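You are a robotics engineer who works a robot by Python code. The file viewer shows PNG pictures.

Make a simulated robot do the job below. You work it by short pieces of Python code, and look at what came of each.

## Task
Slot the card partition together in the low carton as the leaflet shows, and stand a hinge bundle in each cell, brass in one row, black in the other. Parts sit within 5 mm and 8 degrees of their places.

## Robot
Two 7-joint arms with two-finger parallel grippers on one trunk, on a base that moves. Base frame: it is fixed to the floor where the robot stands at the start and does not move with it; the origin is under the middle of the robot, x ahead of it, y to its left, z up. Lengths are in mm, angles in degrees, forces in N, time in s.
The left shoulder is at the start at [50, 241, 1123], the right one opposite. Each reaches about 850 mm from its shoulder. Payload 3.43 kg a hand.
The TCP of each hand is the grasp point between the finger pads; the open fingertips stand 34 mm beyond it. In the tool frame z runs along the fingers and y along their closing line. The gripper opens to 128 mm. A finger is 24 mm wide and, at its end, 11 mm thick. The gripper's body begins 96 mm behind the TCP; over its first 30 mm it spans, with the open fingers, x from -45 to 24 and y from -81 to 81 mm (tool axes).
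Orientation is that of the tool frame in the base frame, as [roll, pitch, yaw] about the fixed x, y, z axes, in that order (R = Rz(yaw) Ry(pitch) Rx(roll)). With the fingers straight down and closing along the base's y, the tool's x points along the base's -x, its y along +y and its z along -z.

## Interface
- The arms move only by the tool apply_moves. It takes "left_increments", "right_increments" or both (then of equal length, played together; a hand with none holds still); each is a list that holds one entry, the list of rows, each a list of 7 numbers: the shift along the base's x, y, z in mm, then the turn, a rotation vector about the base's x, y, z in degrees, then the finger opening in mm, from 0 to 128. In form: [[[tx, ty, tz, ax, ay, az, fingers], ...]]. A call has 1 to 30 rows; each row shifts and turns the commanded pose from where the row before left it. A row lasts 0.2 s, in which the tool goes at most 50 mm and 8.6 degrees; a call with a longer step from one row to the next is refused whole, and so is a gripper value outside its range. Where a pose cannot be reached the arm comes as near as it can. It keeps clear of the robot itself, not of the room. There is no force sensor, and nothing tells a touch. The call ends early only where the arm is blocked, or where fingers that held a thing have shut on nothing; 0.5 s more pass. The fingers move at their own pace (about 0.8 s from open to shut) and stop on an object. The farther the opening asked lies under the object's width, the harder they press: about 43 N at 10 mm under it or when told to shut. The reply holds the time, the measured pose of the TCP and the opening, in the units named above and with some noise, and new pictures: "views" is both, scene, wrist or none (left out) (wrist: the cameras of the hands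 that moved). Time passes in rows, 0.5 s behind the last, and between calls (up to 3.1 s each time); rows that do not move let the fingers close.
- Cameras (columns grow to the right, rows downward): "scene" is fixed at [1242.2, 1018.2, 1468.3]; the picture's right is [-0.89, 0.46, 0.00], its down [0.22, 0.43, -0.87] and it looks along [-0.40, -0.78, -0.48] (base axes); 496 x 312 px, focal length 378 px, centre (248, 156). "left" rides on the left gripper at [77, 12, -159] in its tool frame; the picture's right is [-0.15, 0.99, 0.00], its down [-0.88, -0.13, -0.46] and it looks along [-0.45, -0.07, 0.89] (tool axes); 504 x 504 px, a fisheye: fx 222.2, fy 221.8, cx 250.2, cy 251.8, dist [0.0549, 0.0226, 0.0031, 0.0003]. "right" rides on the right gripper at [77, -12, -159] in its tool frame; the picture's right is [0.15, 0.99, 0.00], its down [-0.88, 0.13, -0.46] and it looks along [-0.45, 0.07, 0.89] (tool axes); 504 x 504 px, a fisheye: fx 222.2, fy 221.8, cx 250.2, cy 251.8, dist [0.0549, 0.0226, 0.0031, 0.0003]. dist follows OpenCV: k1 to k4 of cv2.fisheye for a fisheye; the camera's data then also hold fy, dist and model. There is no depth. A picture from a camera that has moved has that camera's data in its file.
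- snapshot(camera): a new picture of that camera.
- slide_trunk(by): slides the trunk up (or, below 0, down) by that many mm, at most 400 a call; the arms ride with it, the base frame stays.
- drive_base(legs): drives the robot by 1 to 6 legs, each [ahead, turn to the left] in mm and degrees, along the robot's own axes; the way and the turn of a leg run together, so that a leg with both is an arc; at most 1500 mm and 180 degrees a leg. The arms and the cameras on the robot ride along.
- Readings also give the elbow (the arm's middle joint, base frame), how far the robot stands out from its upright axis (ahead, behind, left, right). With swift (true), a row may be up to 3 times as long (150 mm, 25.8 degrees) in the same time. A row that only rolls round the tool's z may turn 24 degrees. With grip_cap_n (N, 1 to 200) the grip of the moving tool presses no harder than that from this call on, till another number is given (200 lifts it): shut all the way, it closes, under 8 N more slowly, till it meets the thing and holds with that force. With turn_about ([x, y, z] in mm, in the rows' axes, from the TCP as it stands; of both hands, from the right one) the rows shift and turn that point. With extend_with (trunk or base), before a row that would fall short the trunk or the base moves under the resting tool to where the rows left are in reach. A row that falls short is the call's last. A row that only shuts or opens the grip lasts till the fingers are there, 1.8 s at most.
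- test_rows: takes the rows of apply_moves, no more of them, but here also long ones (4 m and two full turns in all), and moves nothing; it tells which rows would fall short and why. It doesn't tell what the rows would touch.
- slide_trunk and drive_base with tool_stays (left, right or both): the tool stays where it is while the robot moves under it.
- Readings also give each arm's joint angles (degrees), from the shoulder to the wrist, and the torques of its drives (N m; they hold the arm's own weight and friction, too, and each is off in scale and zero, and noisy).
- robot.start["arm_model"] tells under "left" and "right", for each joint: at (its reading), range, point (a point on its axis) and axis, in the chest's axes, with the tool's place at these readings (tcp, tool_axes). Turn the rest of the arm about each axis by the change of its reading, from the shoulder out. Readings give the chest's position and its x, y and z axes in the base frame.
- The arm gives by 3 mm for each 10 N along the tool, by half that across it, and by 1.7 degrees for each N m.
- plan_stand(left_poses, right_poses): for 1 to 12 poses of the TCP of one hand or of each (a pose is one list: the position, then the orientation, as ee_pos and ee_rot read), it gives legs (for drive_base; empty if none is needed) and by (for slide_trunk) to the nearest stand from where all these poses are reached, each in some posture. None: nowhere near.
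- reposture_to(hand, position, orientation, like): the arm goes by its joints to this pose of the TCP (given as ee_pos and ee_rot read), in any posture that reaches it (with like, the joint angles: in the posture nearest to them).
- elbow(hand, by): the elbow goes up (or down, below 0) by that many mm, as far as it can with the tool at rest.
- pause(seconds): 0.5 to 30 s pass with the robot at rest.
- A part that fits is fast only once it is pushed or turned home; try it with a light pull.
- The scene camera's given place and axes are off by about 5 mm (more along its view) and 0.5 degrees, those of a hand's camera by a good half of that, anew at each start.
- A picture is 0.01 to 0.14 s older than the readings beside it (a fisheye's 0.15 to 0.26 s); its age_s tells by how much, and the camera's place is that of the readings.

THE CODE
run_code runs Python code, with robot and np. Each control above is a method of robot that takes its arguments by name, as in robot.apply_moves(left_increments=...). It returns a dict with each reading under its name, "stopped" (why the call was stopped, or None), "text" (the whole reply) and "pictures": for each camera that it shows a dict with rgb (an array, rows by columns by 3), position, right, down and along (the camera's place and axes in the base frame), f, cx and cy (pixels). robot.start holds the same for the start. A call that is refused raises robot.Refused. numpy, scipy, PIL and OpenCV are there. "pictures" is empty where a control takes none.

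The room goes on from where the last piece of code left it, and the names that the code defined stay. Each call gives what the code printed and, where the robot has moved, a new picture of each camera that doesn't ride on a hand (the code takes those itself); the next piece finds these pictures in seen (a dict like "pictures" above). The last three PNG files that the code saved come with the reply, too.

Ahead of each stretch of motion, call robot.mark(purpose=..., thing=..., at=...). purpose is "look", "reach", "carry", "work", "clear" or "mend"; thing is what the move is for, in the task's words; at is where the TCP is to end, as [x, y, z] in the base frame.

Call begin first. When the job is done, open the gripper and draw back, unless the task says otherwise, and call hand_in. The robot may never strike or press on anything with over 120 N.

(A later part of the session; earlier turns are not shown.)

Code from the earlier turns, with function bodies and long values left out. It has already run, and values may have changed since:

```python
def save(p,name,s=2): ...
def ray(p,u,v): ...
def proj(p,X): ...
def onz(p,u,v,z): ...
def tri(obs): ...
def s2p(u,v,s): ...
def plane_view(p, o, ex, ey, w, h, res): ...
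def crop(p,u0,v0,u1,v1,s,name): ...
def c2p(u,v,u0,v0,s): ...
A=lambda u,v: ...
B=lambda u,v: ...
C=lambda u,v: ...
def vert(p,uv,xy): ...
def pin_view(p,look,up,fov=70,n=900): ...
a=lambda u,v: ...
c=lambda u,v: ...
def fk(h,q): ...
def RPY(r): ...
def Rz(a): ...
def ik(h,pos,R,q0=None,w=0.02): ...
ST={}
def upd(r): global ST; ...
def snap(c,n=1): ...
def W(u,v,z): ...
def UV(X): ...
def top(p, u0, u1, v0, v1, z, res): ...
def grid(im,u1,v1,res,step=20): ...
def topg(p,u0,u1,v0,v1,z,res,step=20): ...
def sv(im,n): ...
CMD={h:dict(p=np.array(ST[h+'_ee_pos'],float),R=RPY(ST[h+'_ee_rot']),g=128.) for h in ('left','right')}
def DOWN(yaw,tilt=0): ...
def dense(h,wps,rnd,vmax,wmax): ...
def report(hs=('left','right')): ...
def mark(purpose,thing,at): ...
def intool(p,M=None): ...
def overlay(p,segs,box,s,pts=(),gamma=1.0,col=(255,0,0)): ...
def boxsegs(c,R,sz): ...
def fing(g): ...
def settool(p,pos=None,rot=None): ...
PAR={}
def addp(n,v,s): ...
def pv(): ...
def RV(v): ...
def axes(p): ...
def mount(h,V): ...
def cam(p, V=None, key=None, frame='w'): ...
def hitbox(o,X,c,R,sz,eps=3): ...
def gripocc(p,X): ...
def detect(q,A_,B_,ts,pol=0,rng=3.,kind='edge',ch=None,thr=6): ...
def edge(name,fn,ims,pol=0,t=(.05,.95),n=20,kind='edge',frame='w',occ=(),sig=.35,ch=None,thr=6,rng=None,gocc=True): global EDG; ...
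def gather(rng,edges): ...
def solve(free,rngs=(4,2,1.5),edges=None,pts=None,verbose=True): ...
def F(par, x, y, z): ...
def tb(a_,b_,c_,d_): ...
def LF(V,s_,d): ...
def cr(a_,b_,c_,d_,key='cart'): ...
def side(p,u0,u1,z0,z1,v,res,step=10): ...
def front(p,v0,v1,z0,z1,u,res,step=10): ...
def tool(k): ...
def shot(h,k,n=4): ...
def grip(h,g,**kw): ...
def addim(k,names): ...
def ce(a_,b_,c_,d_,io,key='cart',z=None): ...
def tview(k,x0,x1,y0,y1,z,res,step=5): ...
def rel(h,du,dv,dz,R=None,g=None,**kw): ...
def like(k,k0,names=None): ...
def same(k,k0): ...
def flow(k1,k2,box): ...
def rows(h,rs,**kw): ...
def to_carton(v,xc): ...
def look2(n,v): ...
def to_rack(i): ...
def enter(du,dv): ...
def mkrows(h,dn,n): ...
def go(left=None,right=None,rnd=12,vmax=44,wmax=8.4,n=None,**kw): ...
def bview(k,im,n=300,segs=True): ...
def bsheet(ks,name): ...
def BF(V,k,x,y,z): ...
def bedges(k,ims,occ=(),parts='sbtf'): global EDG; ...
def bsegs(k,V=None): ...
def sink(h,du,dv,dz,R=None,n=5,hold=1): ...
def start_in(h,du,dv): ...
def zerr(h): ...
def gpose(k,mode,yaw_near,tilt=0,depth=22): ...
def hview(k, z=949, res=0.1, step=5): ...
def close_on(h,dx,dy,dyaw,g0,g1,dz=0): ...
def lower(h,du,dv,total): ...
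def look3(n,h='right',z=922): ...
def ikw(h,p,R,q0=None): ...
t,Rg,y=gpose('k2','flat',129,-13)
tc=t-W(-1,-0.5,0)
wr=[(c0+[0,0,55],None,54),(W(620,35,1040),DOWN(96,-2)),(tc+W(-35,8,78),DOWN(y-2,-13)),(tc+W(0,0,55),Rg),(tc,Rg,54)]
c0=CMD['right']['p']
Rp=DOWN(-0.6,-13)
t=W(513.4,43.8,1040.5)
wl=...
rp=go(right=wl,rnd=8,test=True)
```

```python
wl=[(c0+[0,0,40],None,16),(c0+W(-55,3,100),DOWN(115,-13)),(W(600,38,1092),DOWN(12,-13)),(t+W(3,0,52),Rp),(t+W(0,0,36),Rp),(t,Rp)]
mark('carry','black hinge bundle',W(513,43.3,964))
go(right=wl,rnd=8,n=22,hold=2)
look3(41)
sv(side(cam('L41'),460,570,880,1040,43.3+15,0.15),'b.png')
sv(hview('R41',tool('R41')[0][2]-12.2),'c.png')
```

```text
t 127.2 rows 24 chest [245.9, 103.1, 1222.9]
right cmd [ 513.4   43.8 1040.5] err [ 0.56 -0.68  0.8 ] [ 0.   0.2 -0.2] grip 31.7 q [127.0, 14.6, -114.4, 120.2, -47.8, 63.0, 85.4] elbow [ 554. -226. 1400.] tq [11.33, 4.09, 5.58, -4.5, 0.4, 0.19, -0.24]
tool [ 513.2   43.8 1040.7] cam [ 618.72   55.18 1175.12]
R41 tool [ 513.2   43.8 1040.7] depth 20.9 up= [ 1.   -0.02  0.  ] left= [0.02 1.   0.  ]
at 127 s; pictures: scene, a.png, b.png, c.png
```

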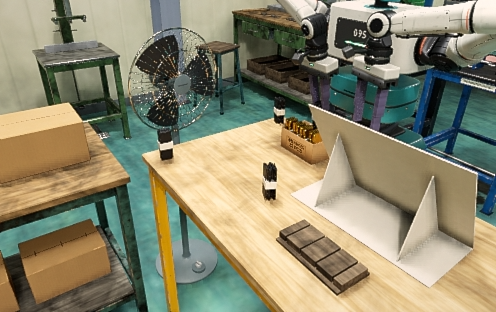

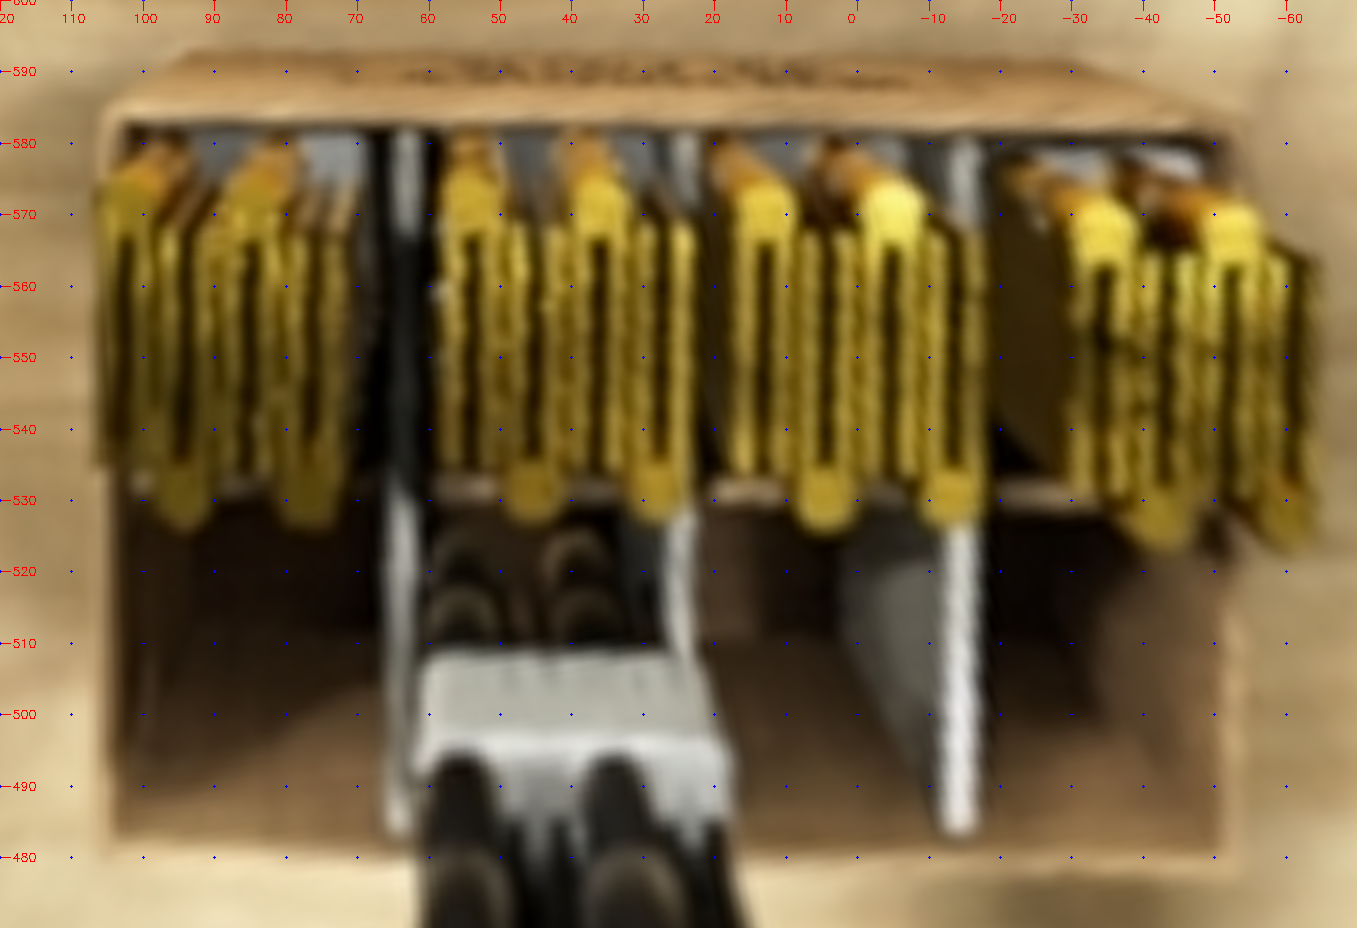

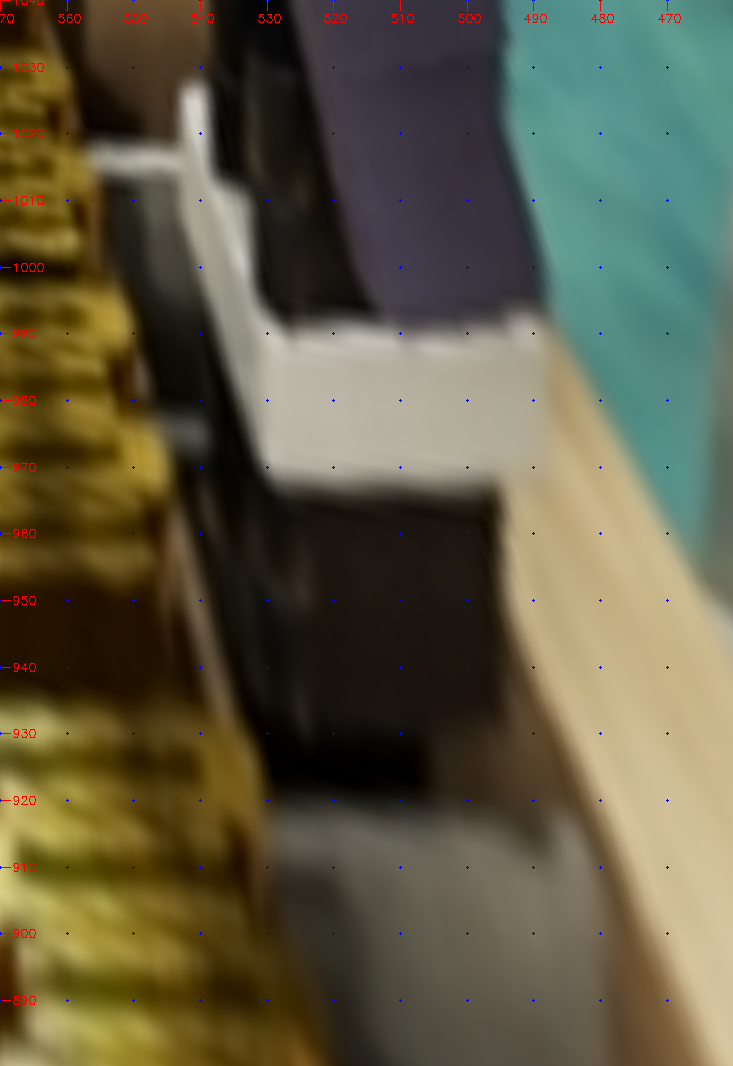

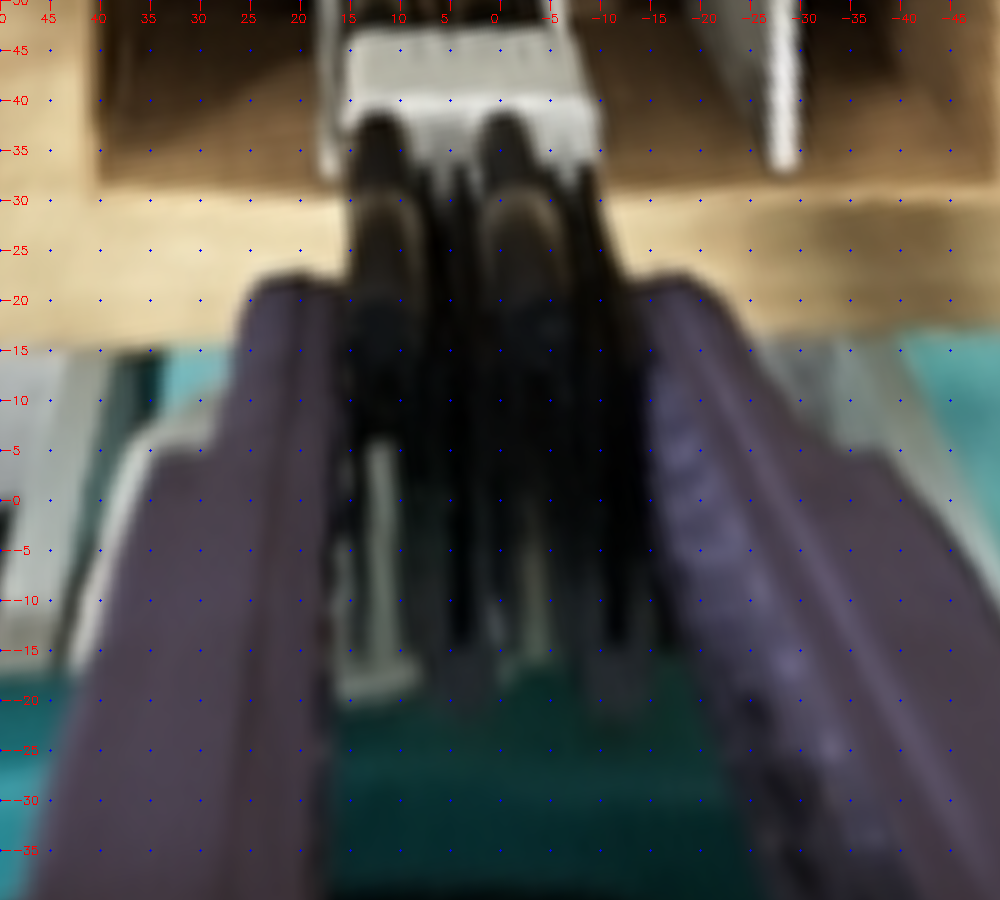

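```python
lower('right',-0.6,1.2,77.5)
look3(42,z=952.3)
sv(topg(cam('L42'),475,600,-70,120,952.3,0.15,10),'b.png')
```

```text
t 128.8 [246.0, 103.1, 1222.9] [241.5, 104.0, 7.7]
right cmd [ 512.8   45.  1020.5] err [0.14 0.47 1.  ] [-0.09  0.2  -0.18] grip 31.7 q [125.3, 13.2, -116.2, 120.7, -50.3, 60.3, 86.4] elbow [ 562. -221. 1395.] tq [11.65, 3.84, 5.73, -4.06, 0.45, 0.11, -0.23]
t 130.4 [245.7, 103.0, 1223.0] [241.5, 104.0, 7.7]
right cmd [512.8  45.  963. ] err [-0.04  0.59  1.2 ] [ 0.   0.1 -0.2] grip 31.7 q [119.9, 9.2, -122.3, 120.7, -57.6, 52.8, 88.9] elbow [ 582. -201. 1370.] tq [10.92, 3.53, 4.68, -2.9, 0.12, -0.16, -0.2]
tool [512.3   45.78 964.34] cam [ 617.5    57.23 1099.01]
at 130 s; pictures: scene, a.png, b.png
```

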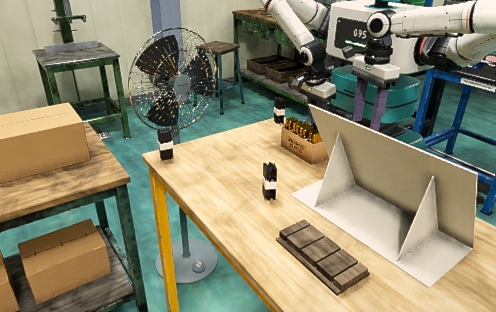

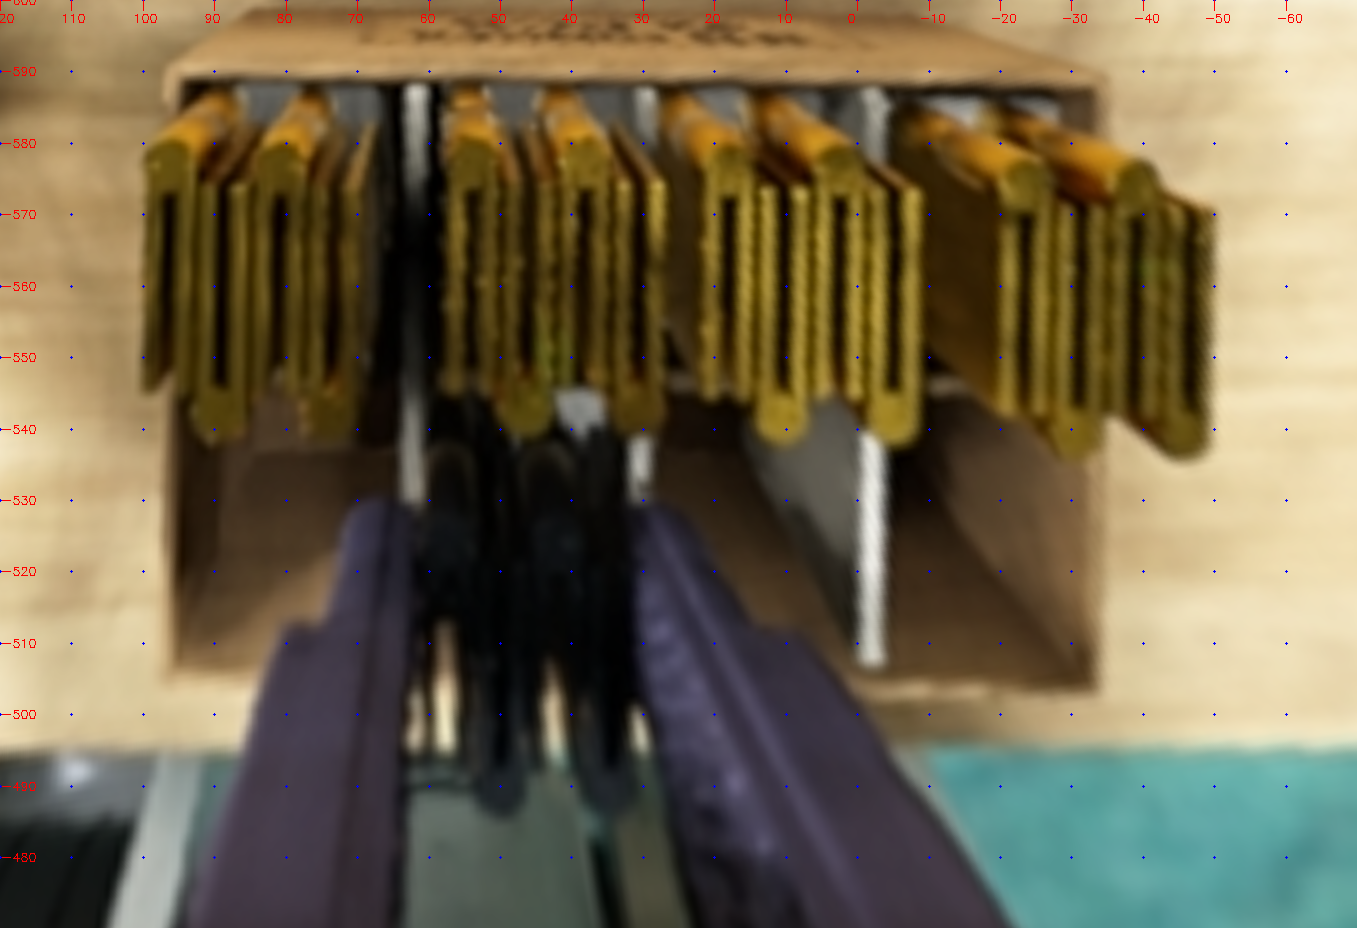

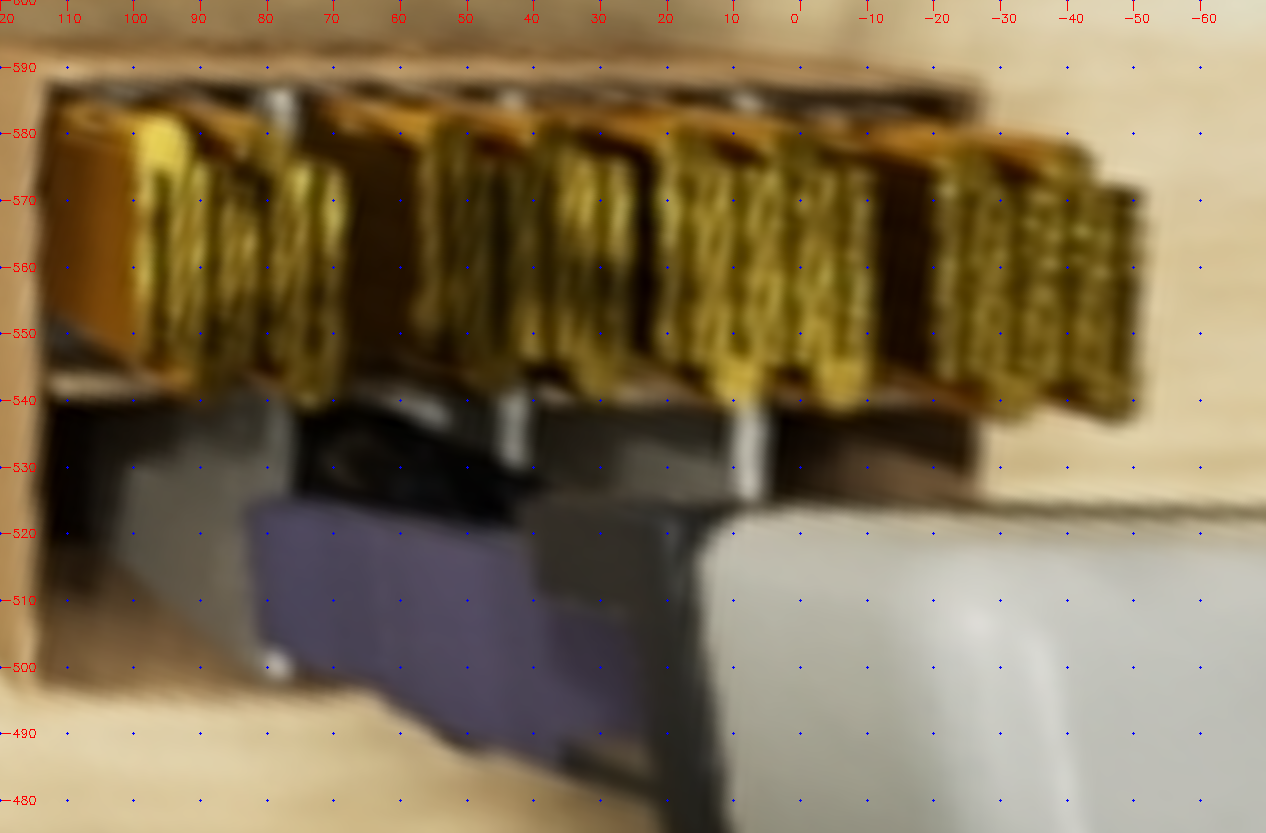

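```python
mark('clear','black hinge bundle',W(513,45,1020))
grip('right',44)
c0=CMD['right']['p']; t,Rg,y=gpose('k1','flat',0,14,21); tc=t-W(-0.3,0,-0.5); print(UV(t),y)
wr=[(c0+[0,0,55],None,46),(W(575,15,1045),DOWN(-1,-10),54),(tc+W(-35,14,78),DOWN(y,13)),(tc+W(0,0,55),Rg),(tc,Rg,54)]
go(right=wr,rnd=10,test=True)
mark('reach','black hinge bundle',t)
go(right=wr,rnd=10,hold=1)
shot('left','L43'); shot('right','R43')
sv(hview('R43'),'b.png')
sv(topg(cam('L43'),475,600,-70,120,952.3,0.15,10),'a.png')
sv(np.hstack([topg(cam(k),770,850,125,210,949,0.16,10) for k in ('L31','L13','L28')]),'c.png')
```

```text
t 131.2
right cmd [512.8  45.  963. ] err [ 0.76 -0.21 -0.1 ] [ 0.   0.1 -0.2] grip 43.7 q [119.8, 9.1, -122.5, 120.6, -57.8, 52.7, 88.9] elbow [ 581. -200. 1367.] tq [9.88, 2.63, 4.1, -2.77, 0.01, 0.1, -0.18]
[ 948.35 -193.88  961.3 ] -6.3
16 rows: every row is in reach
t 134.8 rows 17 chest [245.8, 103.1, 1222.4]
right cmd [ 948.65 -193.88  961.8 ] err [ 1.22 -0.2  -1.1 ] [-0.06  0.31  0.08] grip 52.7 q [96.8, 19.3, -120.8, 40.1, -69.4, 64.7, 24.6] elbow [ 607. -254. 1247.] tq [17.93, 1.63, 2.99, -3.96, -0.28, -0.27, -0.19]
R43 tool [ 948.85 -193.47  960.43] depth 21.6 up= [ 0.99 -0.11  0.  ] left= [0.11 0.99 0.  ]
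at 135 s; pictures: scene, b.png, a.png, c.png
```

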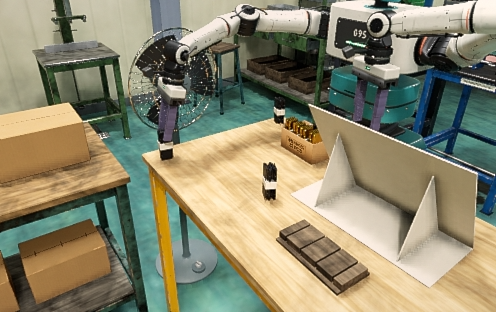

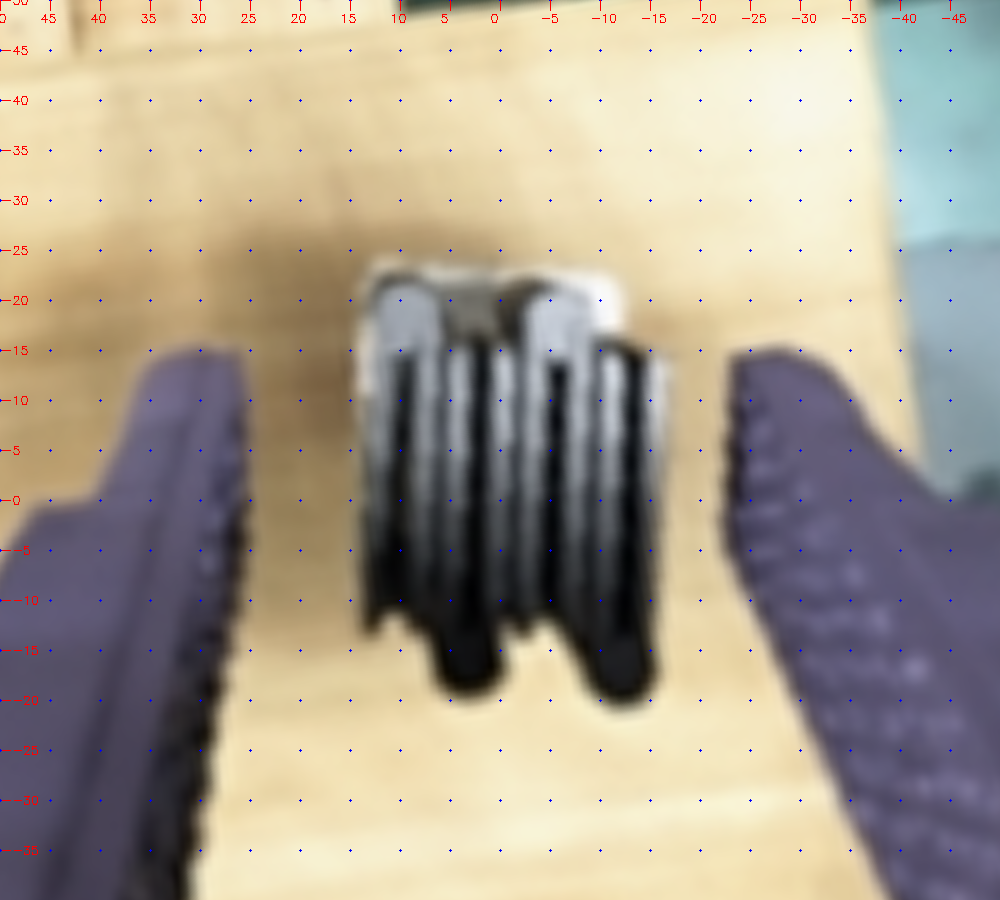

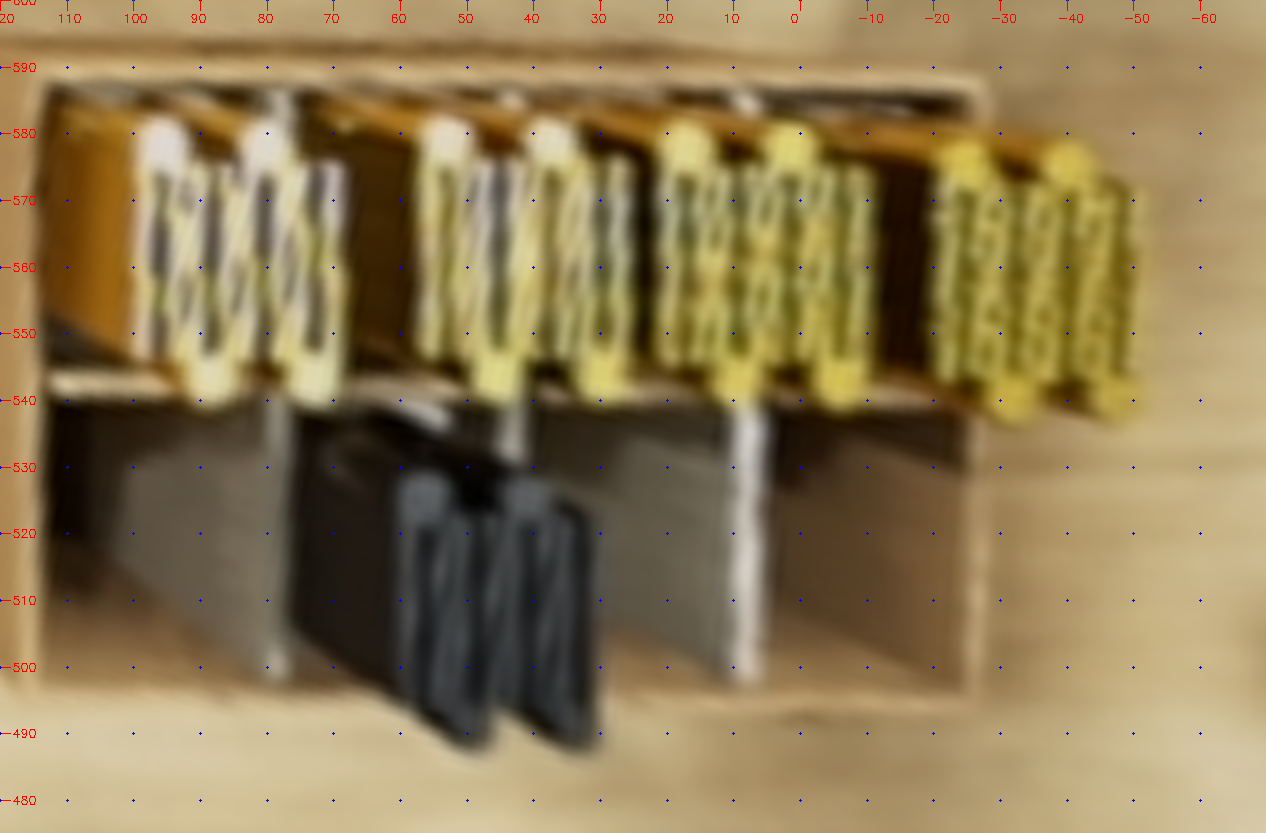

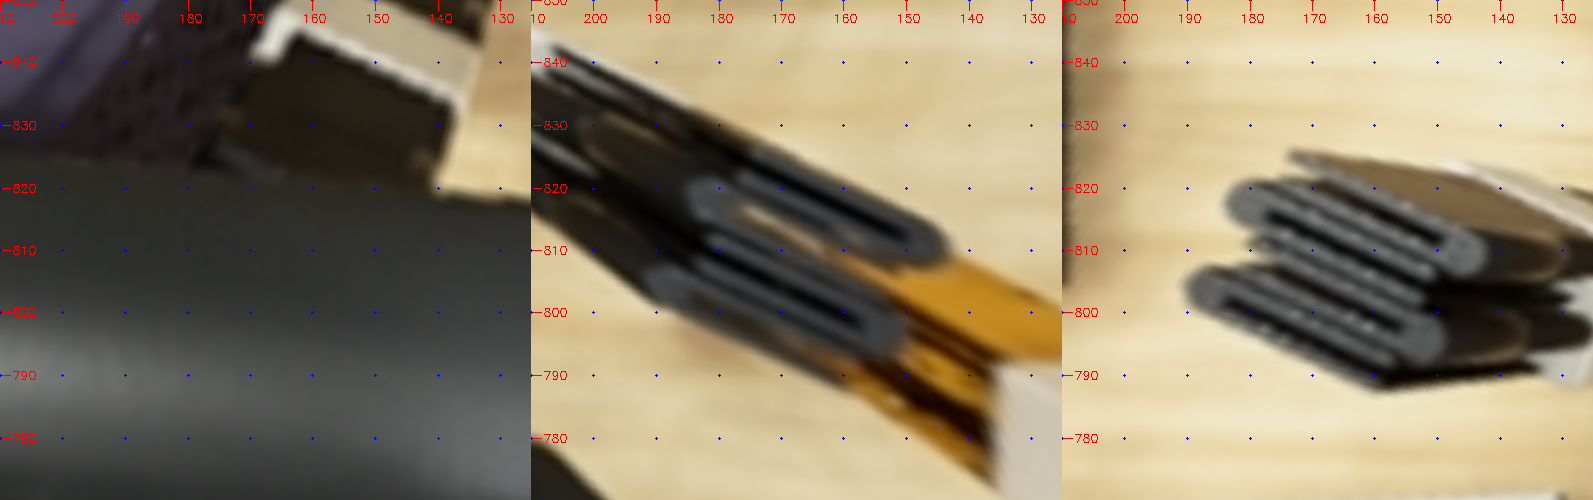

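```python
PAR['k3'][0][:]=[807,167,65]
t,Rg,y=gpose('k3','long',-25,0,7.5); tc=t-W(-0.8,0,0); print(UV(t),y)
wl=[(W(600,130,1068),DOWN(-16)),(W(740,105,1060),DOWN(-22)),(tc+W(-12,-14,70),Rg),(tc+W(0,0,48),Rg),(tc,Rg,64)]
rp=go(left=wl,rnd=14,test=True)
for a_ in rp['left'][1]: print(UV(a_[0]).round(1))
mark('reach','black hinge bundle',t)
go(left=wl,rnd=14,hold=1)
shot('left','L44'); q=shot('scene','S44',3)
sv(hview('L44'),'b.png'); crop(q,245,120,300,205,11,'a.png')
```

```text
[807.  167.  975.5] -25.0
12 rows: every row is in reach
[ 553.7  231.1 1069.7]
[ 571.   193.3 1069.1]
[ 588.3  155.5 1068.4]
[ 616.7  127.6 1067. ]
[ 657.5  119.7 1064.7]
[ 698.4  112.4 1062.4]
[ 739.4  109.6 1059.2]
[ 772.5  133.  1051.5]
[ 800.1  158.3 1035.3]
[ 807.7  166.9 1002.1]
[807.8 167.  982.4]
[807.8 167.  975.5]
t 137.7 rows 13 chest [245.7, 103.1, 1222.8]
left cmd [807.8 167.  975.5] err [-0.31  0.72  1.9 ] [ 0.04  0.09 -0.  ] grip 63.8 q [102.1, 15.1, -112.9, 69.8, -71.8, 76.2, 24.7] elbow [ 605.  377. 1277.] tq [17.6, 0.86, 8.32, -0.72, 0.03, -0.09, -0.04]
L44 tool [807.38 167.18 977.06] depth 5.9 up= [ 0.91 -0.42  0.  ] left= [0.42 0.91 0.  ]
at 138 s; pictures: scene, b.png, a.png
```

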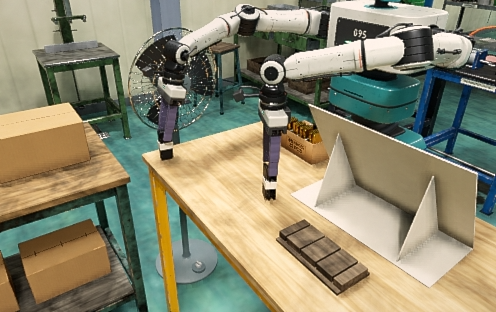

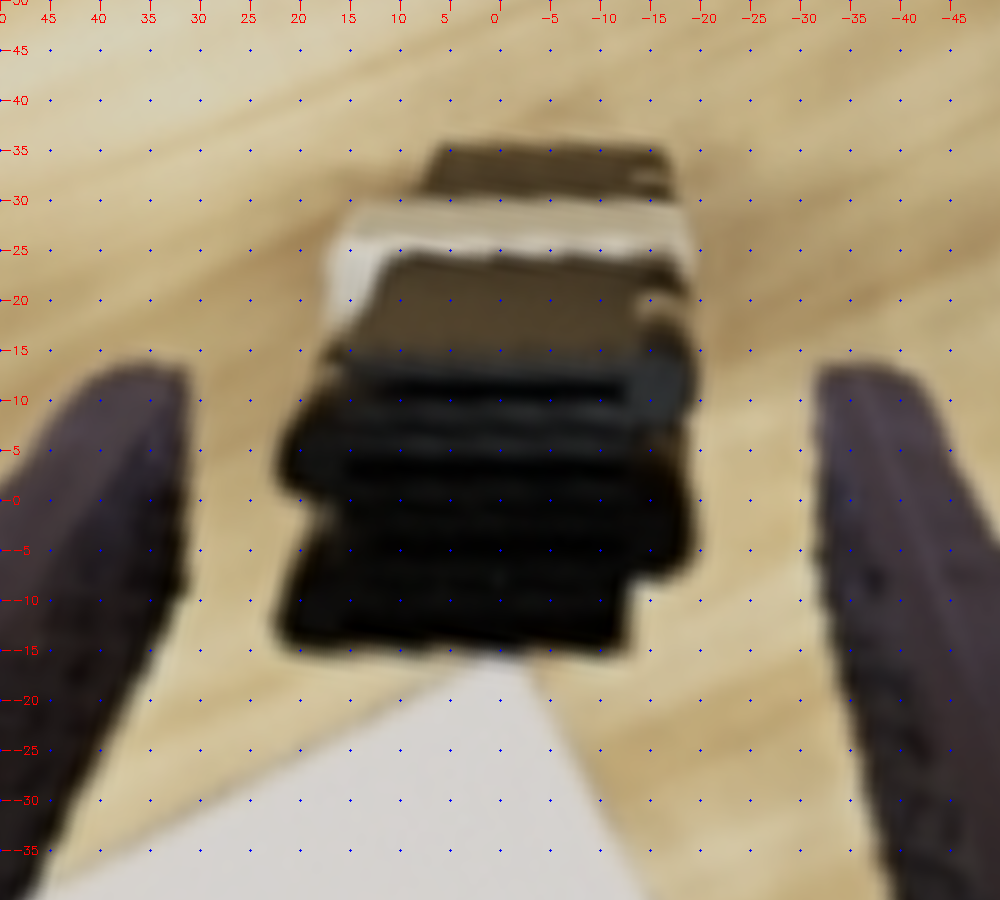

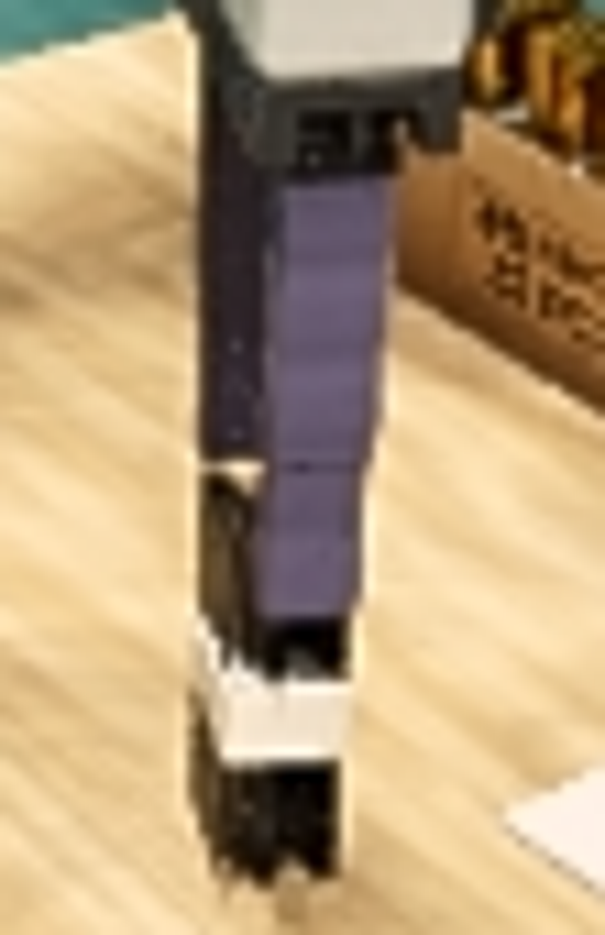

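```python
close_on('left',-0.5,1.2,0,54,28,dz=-2)
assert 41<ST['left_gripper_width']<46
zg=ST['left_ee_pos'][2]
mark('carry','black hinge bundle',W(508,83.3,986))
rows('left',[(0,0,3,28),(0,0,5,28),(0,0,0,28)])
shot('left','L45')
sv(np.hstack([tview(k,-25,45,-40,40,26,0.11) for k in ('L44','L45')]),'a.png')
c0=CMD['left']['p']; Rp=DOWN(-90.5); t=W(508.3,82.8,1054.5)
wl=[(c0+[0,0,55],None,28),(W(745,105,1098),DOWN(-42)),(W(590,84,1106),DOWN(-80)),(t+W(3,0,52),Rp),(t+W(0,0,36),Rp),(t,Rp)]
rp=go(left=wl,rnd=12,vmax=36,test=True)
for a_ in rp['left'][1]: print(UV(a_[0]).round(1))
```

```text
left cmd [807.85 168.3  973.5 ] err [-1.25  0.44  0.9 ] [ 0. -0.  0.] grip 43.8 q [101.9, 15.3, -113.0, 69.9, -71.9, 75.9, 24.7] elbow [ 602.  378. 1278.] tq [17.01, 0.25, 7.9, -0.26, 0.28, -0.1, -0.05]
t 139.5 [245.8, 102.5, 1222.5] [241.5, 104.0, 7.7]
left cmd [807.85 168.3  981.5 ] err [-0.41  0.63 -2.7 ] [ 0.04  0.09 -0.  ] grip 43.6 q [103.3, 15.1, -114.4, 70.0, -70.2, 75.6, 24.3] elbow [ 604.  377. 1285.] tq [20.12, 0.31, 10.11, -1.75, 0.02, 0.04, -0.05]
15 rows: every row is in reach
[807.9 168.3 998.9]
[ 805.6  166.  1033.3]
[ 787.6  147.9 1056.3]
[ 767.5  127.6 1076. ]
[ 745.5  108.3 1094.5]
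[ 716.1  101.1 1099.5]
[ 683.    96.6 1101.2]
[ 649.9   92.1 1102.9]
[ 616.8   87.6 1104.6]
[ 586.4   84.3 1105.9]
[ 551.7   83.4 1106.2]
[ 518.    82.9 1103.7]
[ 508.4   82.8 1076.7]
[ 508.3   82.8 1060.3]
[ 508.3   82.8 1054.5]
at 139 s; pictures: scene, a.png
```

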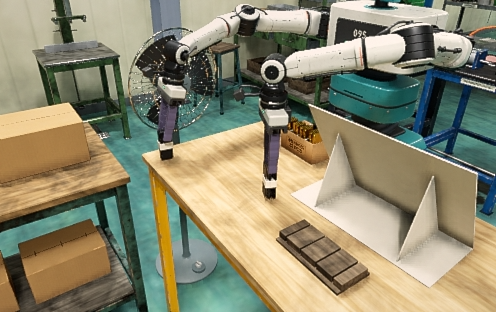

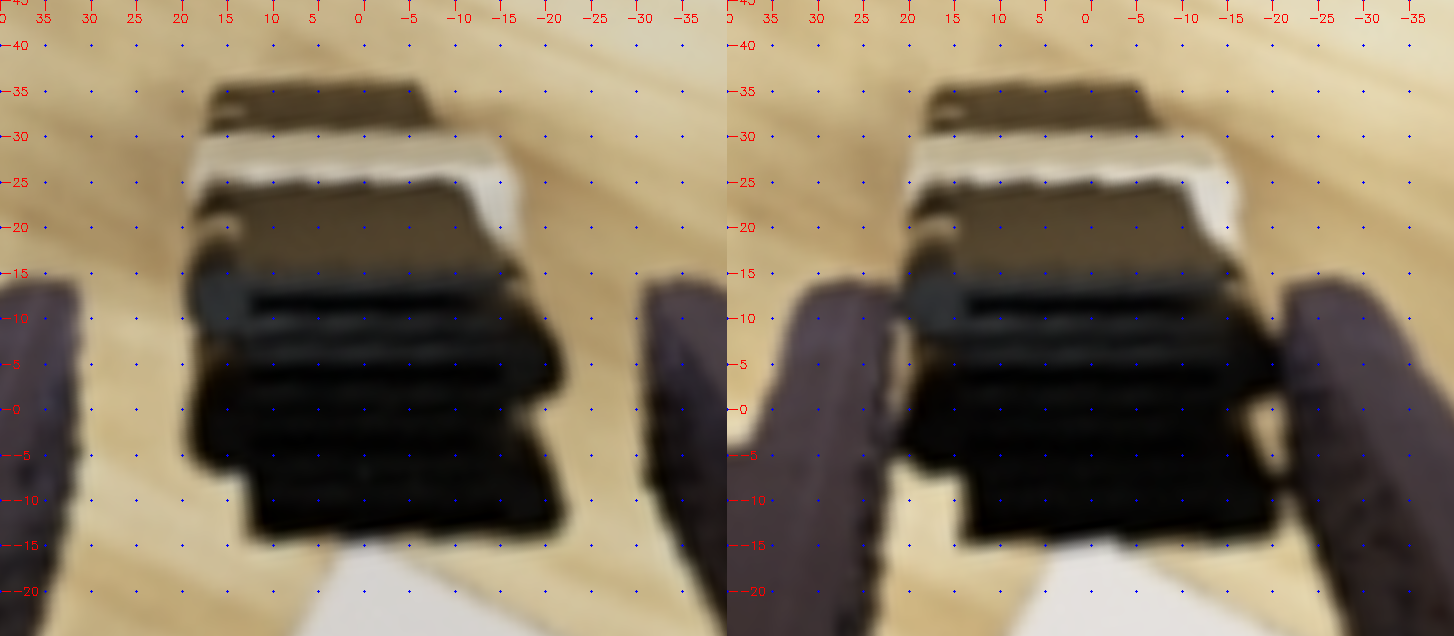

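```python
go(left=wl,rnd=12,vmax=36,hold=2)
look3(46,'left')
sv(np.hstack([tview(k,-25,45,-40,40,26,0.11) for k in ('L45','L46')]),'b.png')
```

```text
t 142.9 rows 17 chest [245.6, 101.5, 1223.0]
left cmd [ 508.3   82.8 1054.5] err [-0.91  1.67  0.4 ] [-0.  -0.4  0. ] grip 43.6 q [117.6, 13.5, -96.7, 126.2, -68.1, 74.9, 17.3] elbow [ 577.  369. 1364.] tq [11.46, 1.56, 9.64, -1.88, 0.16, 0.01, -0.08]
tool [ 507.68   83.8  1054.76] cam [ 493.73    9.2  1211.54]
at 143 s; pictures: scene, a.png, b.png
```

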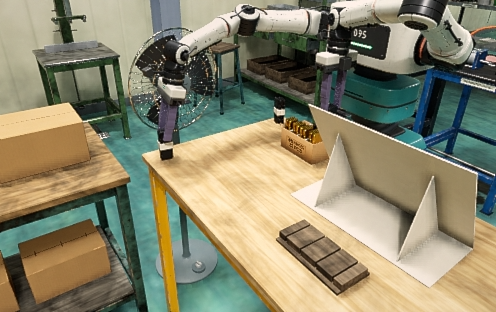

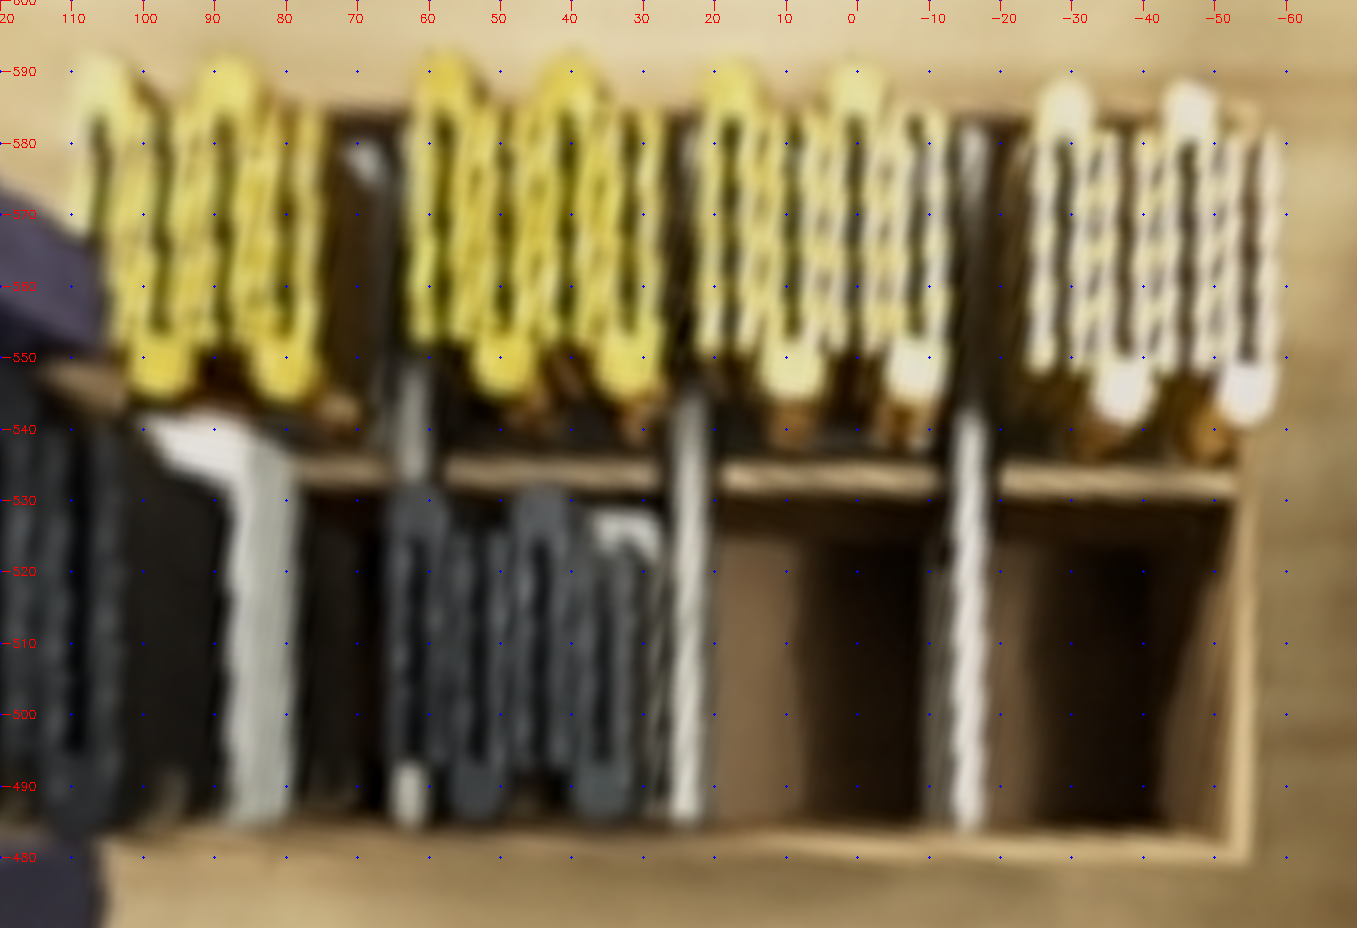

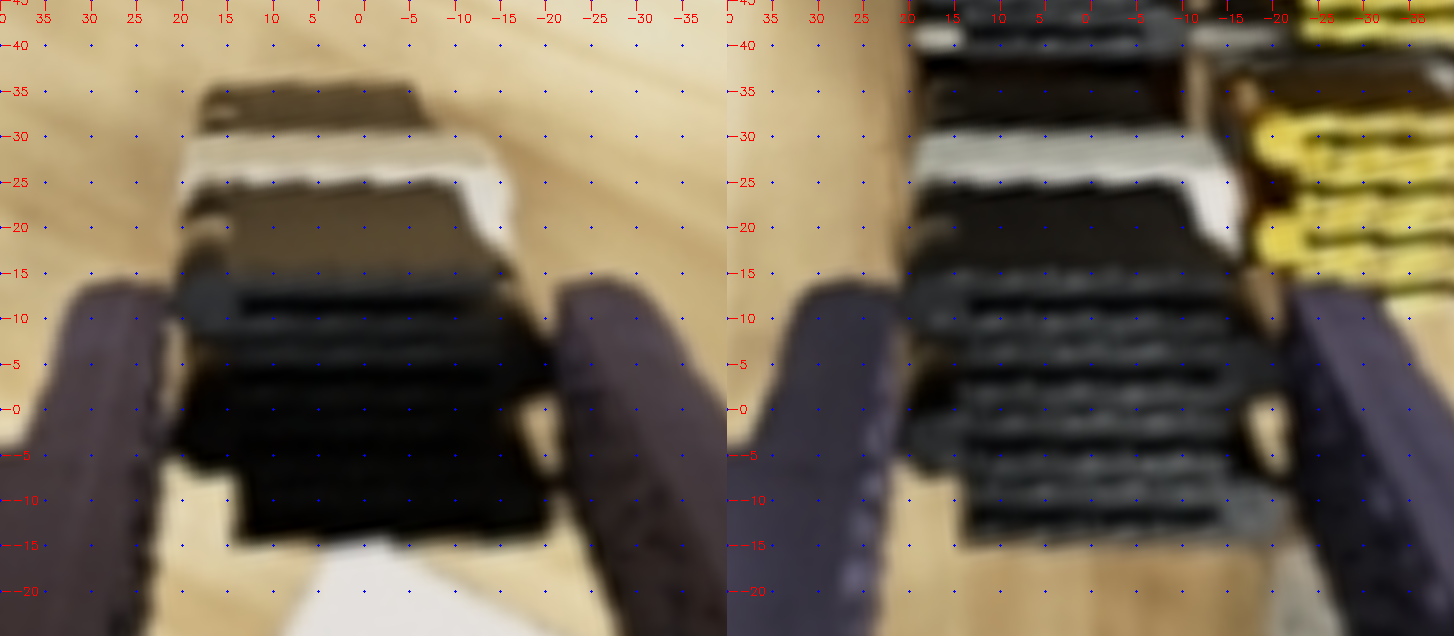

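```python
ok=lower('left',-0.4,0,67.8)
look3(47,'left',952.3)
if ok and zerr('left')<2.5:
    rows('left',[(0,0,0,43.3),(0,0,0,43.3),(0,0,0,43.3)])
    shot('left','L48')
    sv(np.hstack([tview(k,-25,45,-40,40,26,0.11) for k in ('L47','L48')]),'b.png')
    sv(topg(cam('L48'),470,600,-70,120,952.3,0.14,10),'c.png')
```

```text
t 144.4 [245.7, 101.6, 1223.0] [241.5, 104.0, 7.7]
left cmd [ 507.9   82.8 1034.5] err [-0.39  1.05  0.5 ] [-0.  -0.4 -0.1] grip 43.6 q [115.8, 12.4, -99.1, 126.9, -71.5, 72.9, 18.7] elbow [ 583.  362. 1352.] tq [11.43, 1.39, 9.93, -1.69, 0.14, -0.03, -0.05]
t 146.0 [245.6, 101.4, 1223.3] [241.5, 104.0, 7.7]
left cmd [507.9  82.8 986.7] err [-1.33  0.77 -0.3 ] [-0.1 -0.5 -0.1] grip 43.6 q [112.1, 9.9, -106.0, 127.8, -79.7, 67.8, 22.0] elbow [ 593.  349. 1332.] tq [12.3, 1.38, 9.12, -0.46, 0.2, 0.01, -0.02]
tool [506.68  82.16 986.54] cam [ 492.39    7.88 1143.44]
t 146.8 [245.6, 101.4, 1223.2] [241.5, 104.0, 7.7]
left cmd [507.9  82.8 986.7] err [-1.32  0.87 -0.3 ] [-0.2 -0.4 -0.1] grip 43.6 q [112.1, 10.0, -106.0, 127.8, -79.6, 67.8, 21.9] elbow [ 593.  349. 1332.] tq [11.45, 1.84, 8.94, -0.91, 0.26, 0.17, -0.05]
at 147 s; pictures: scene, a.png, b.png, c.png
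```

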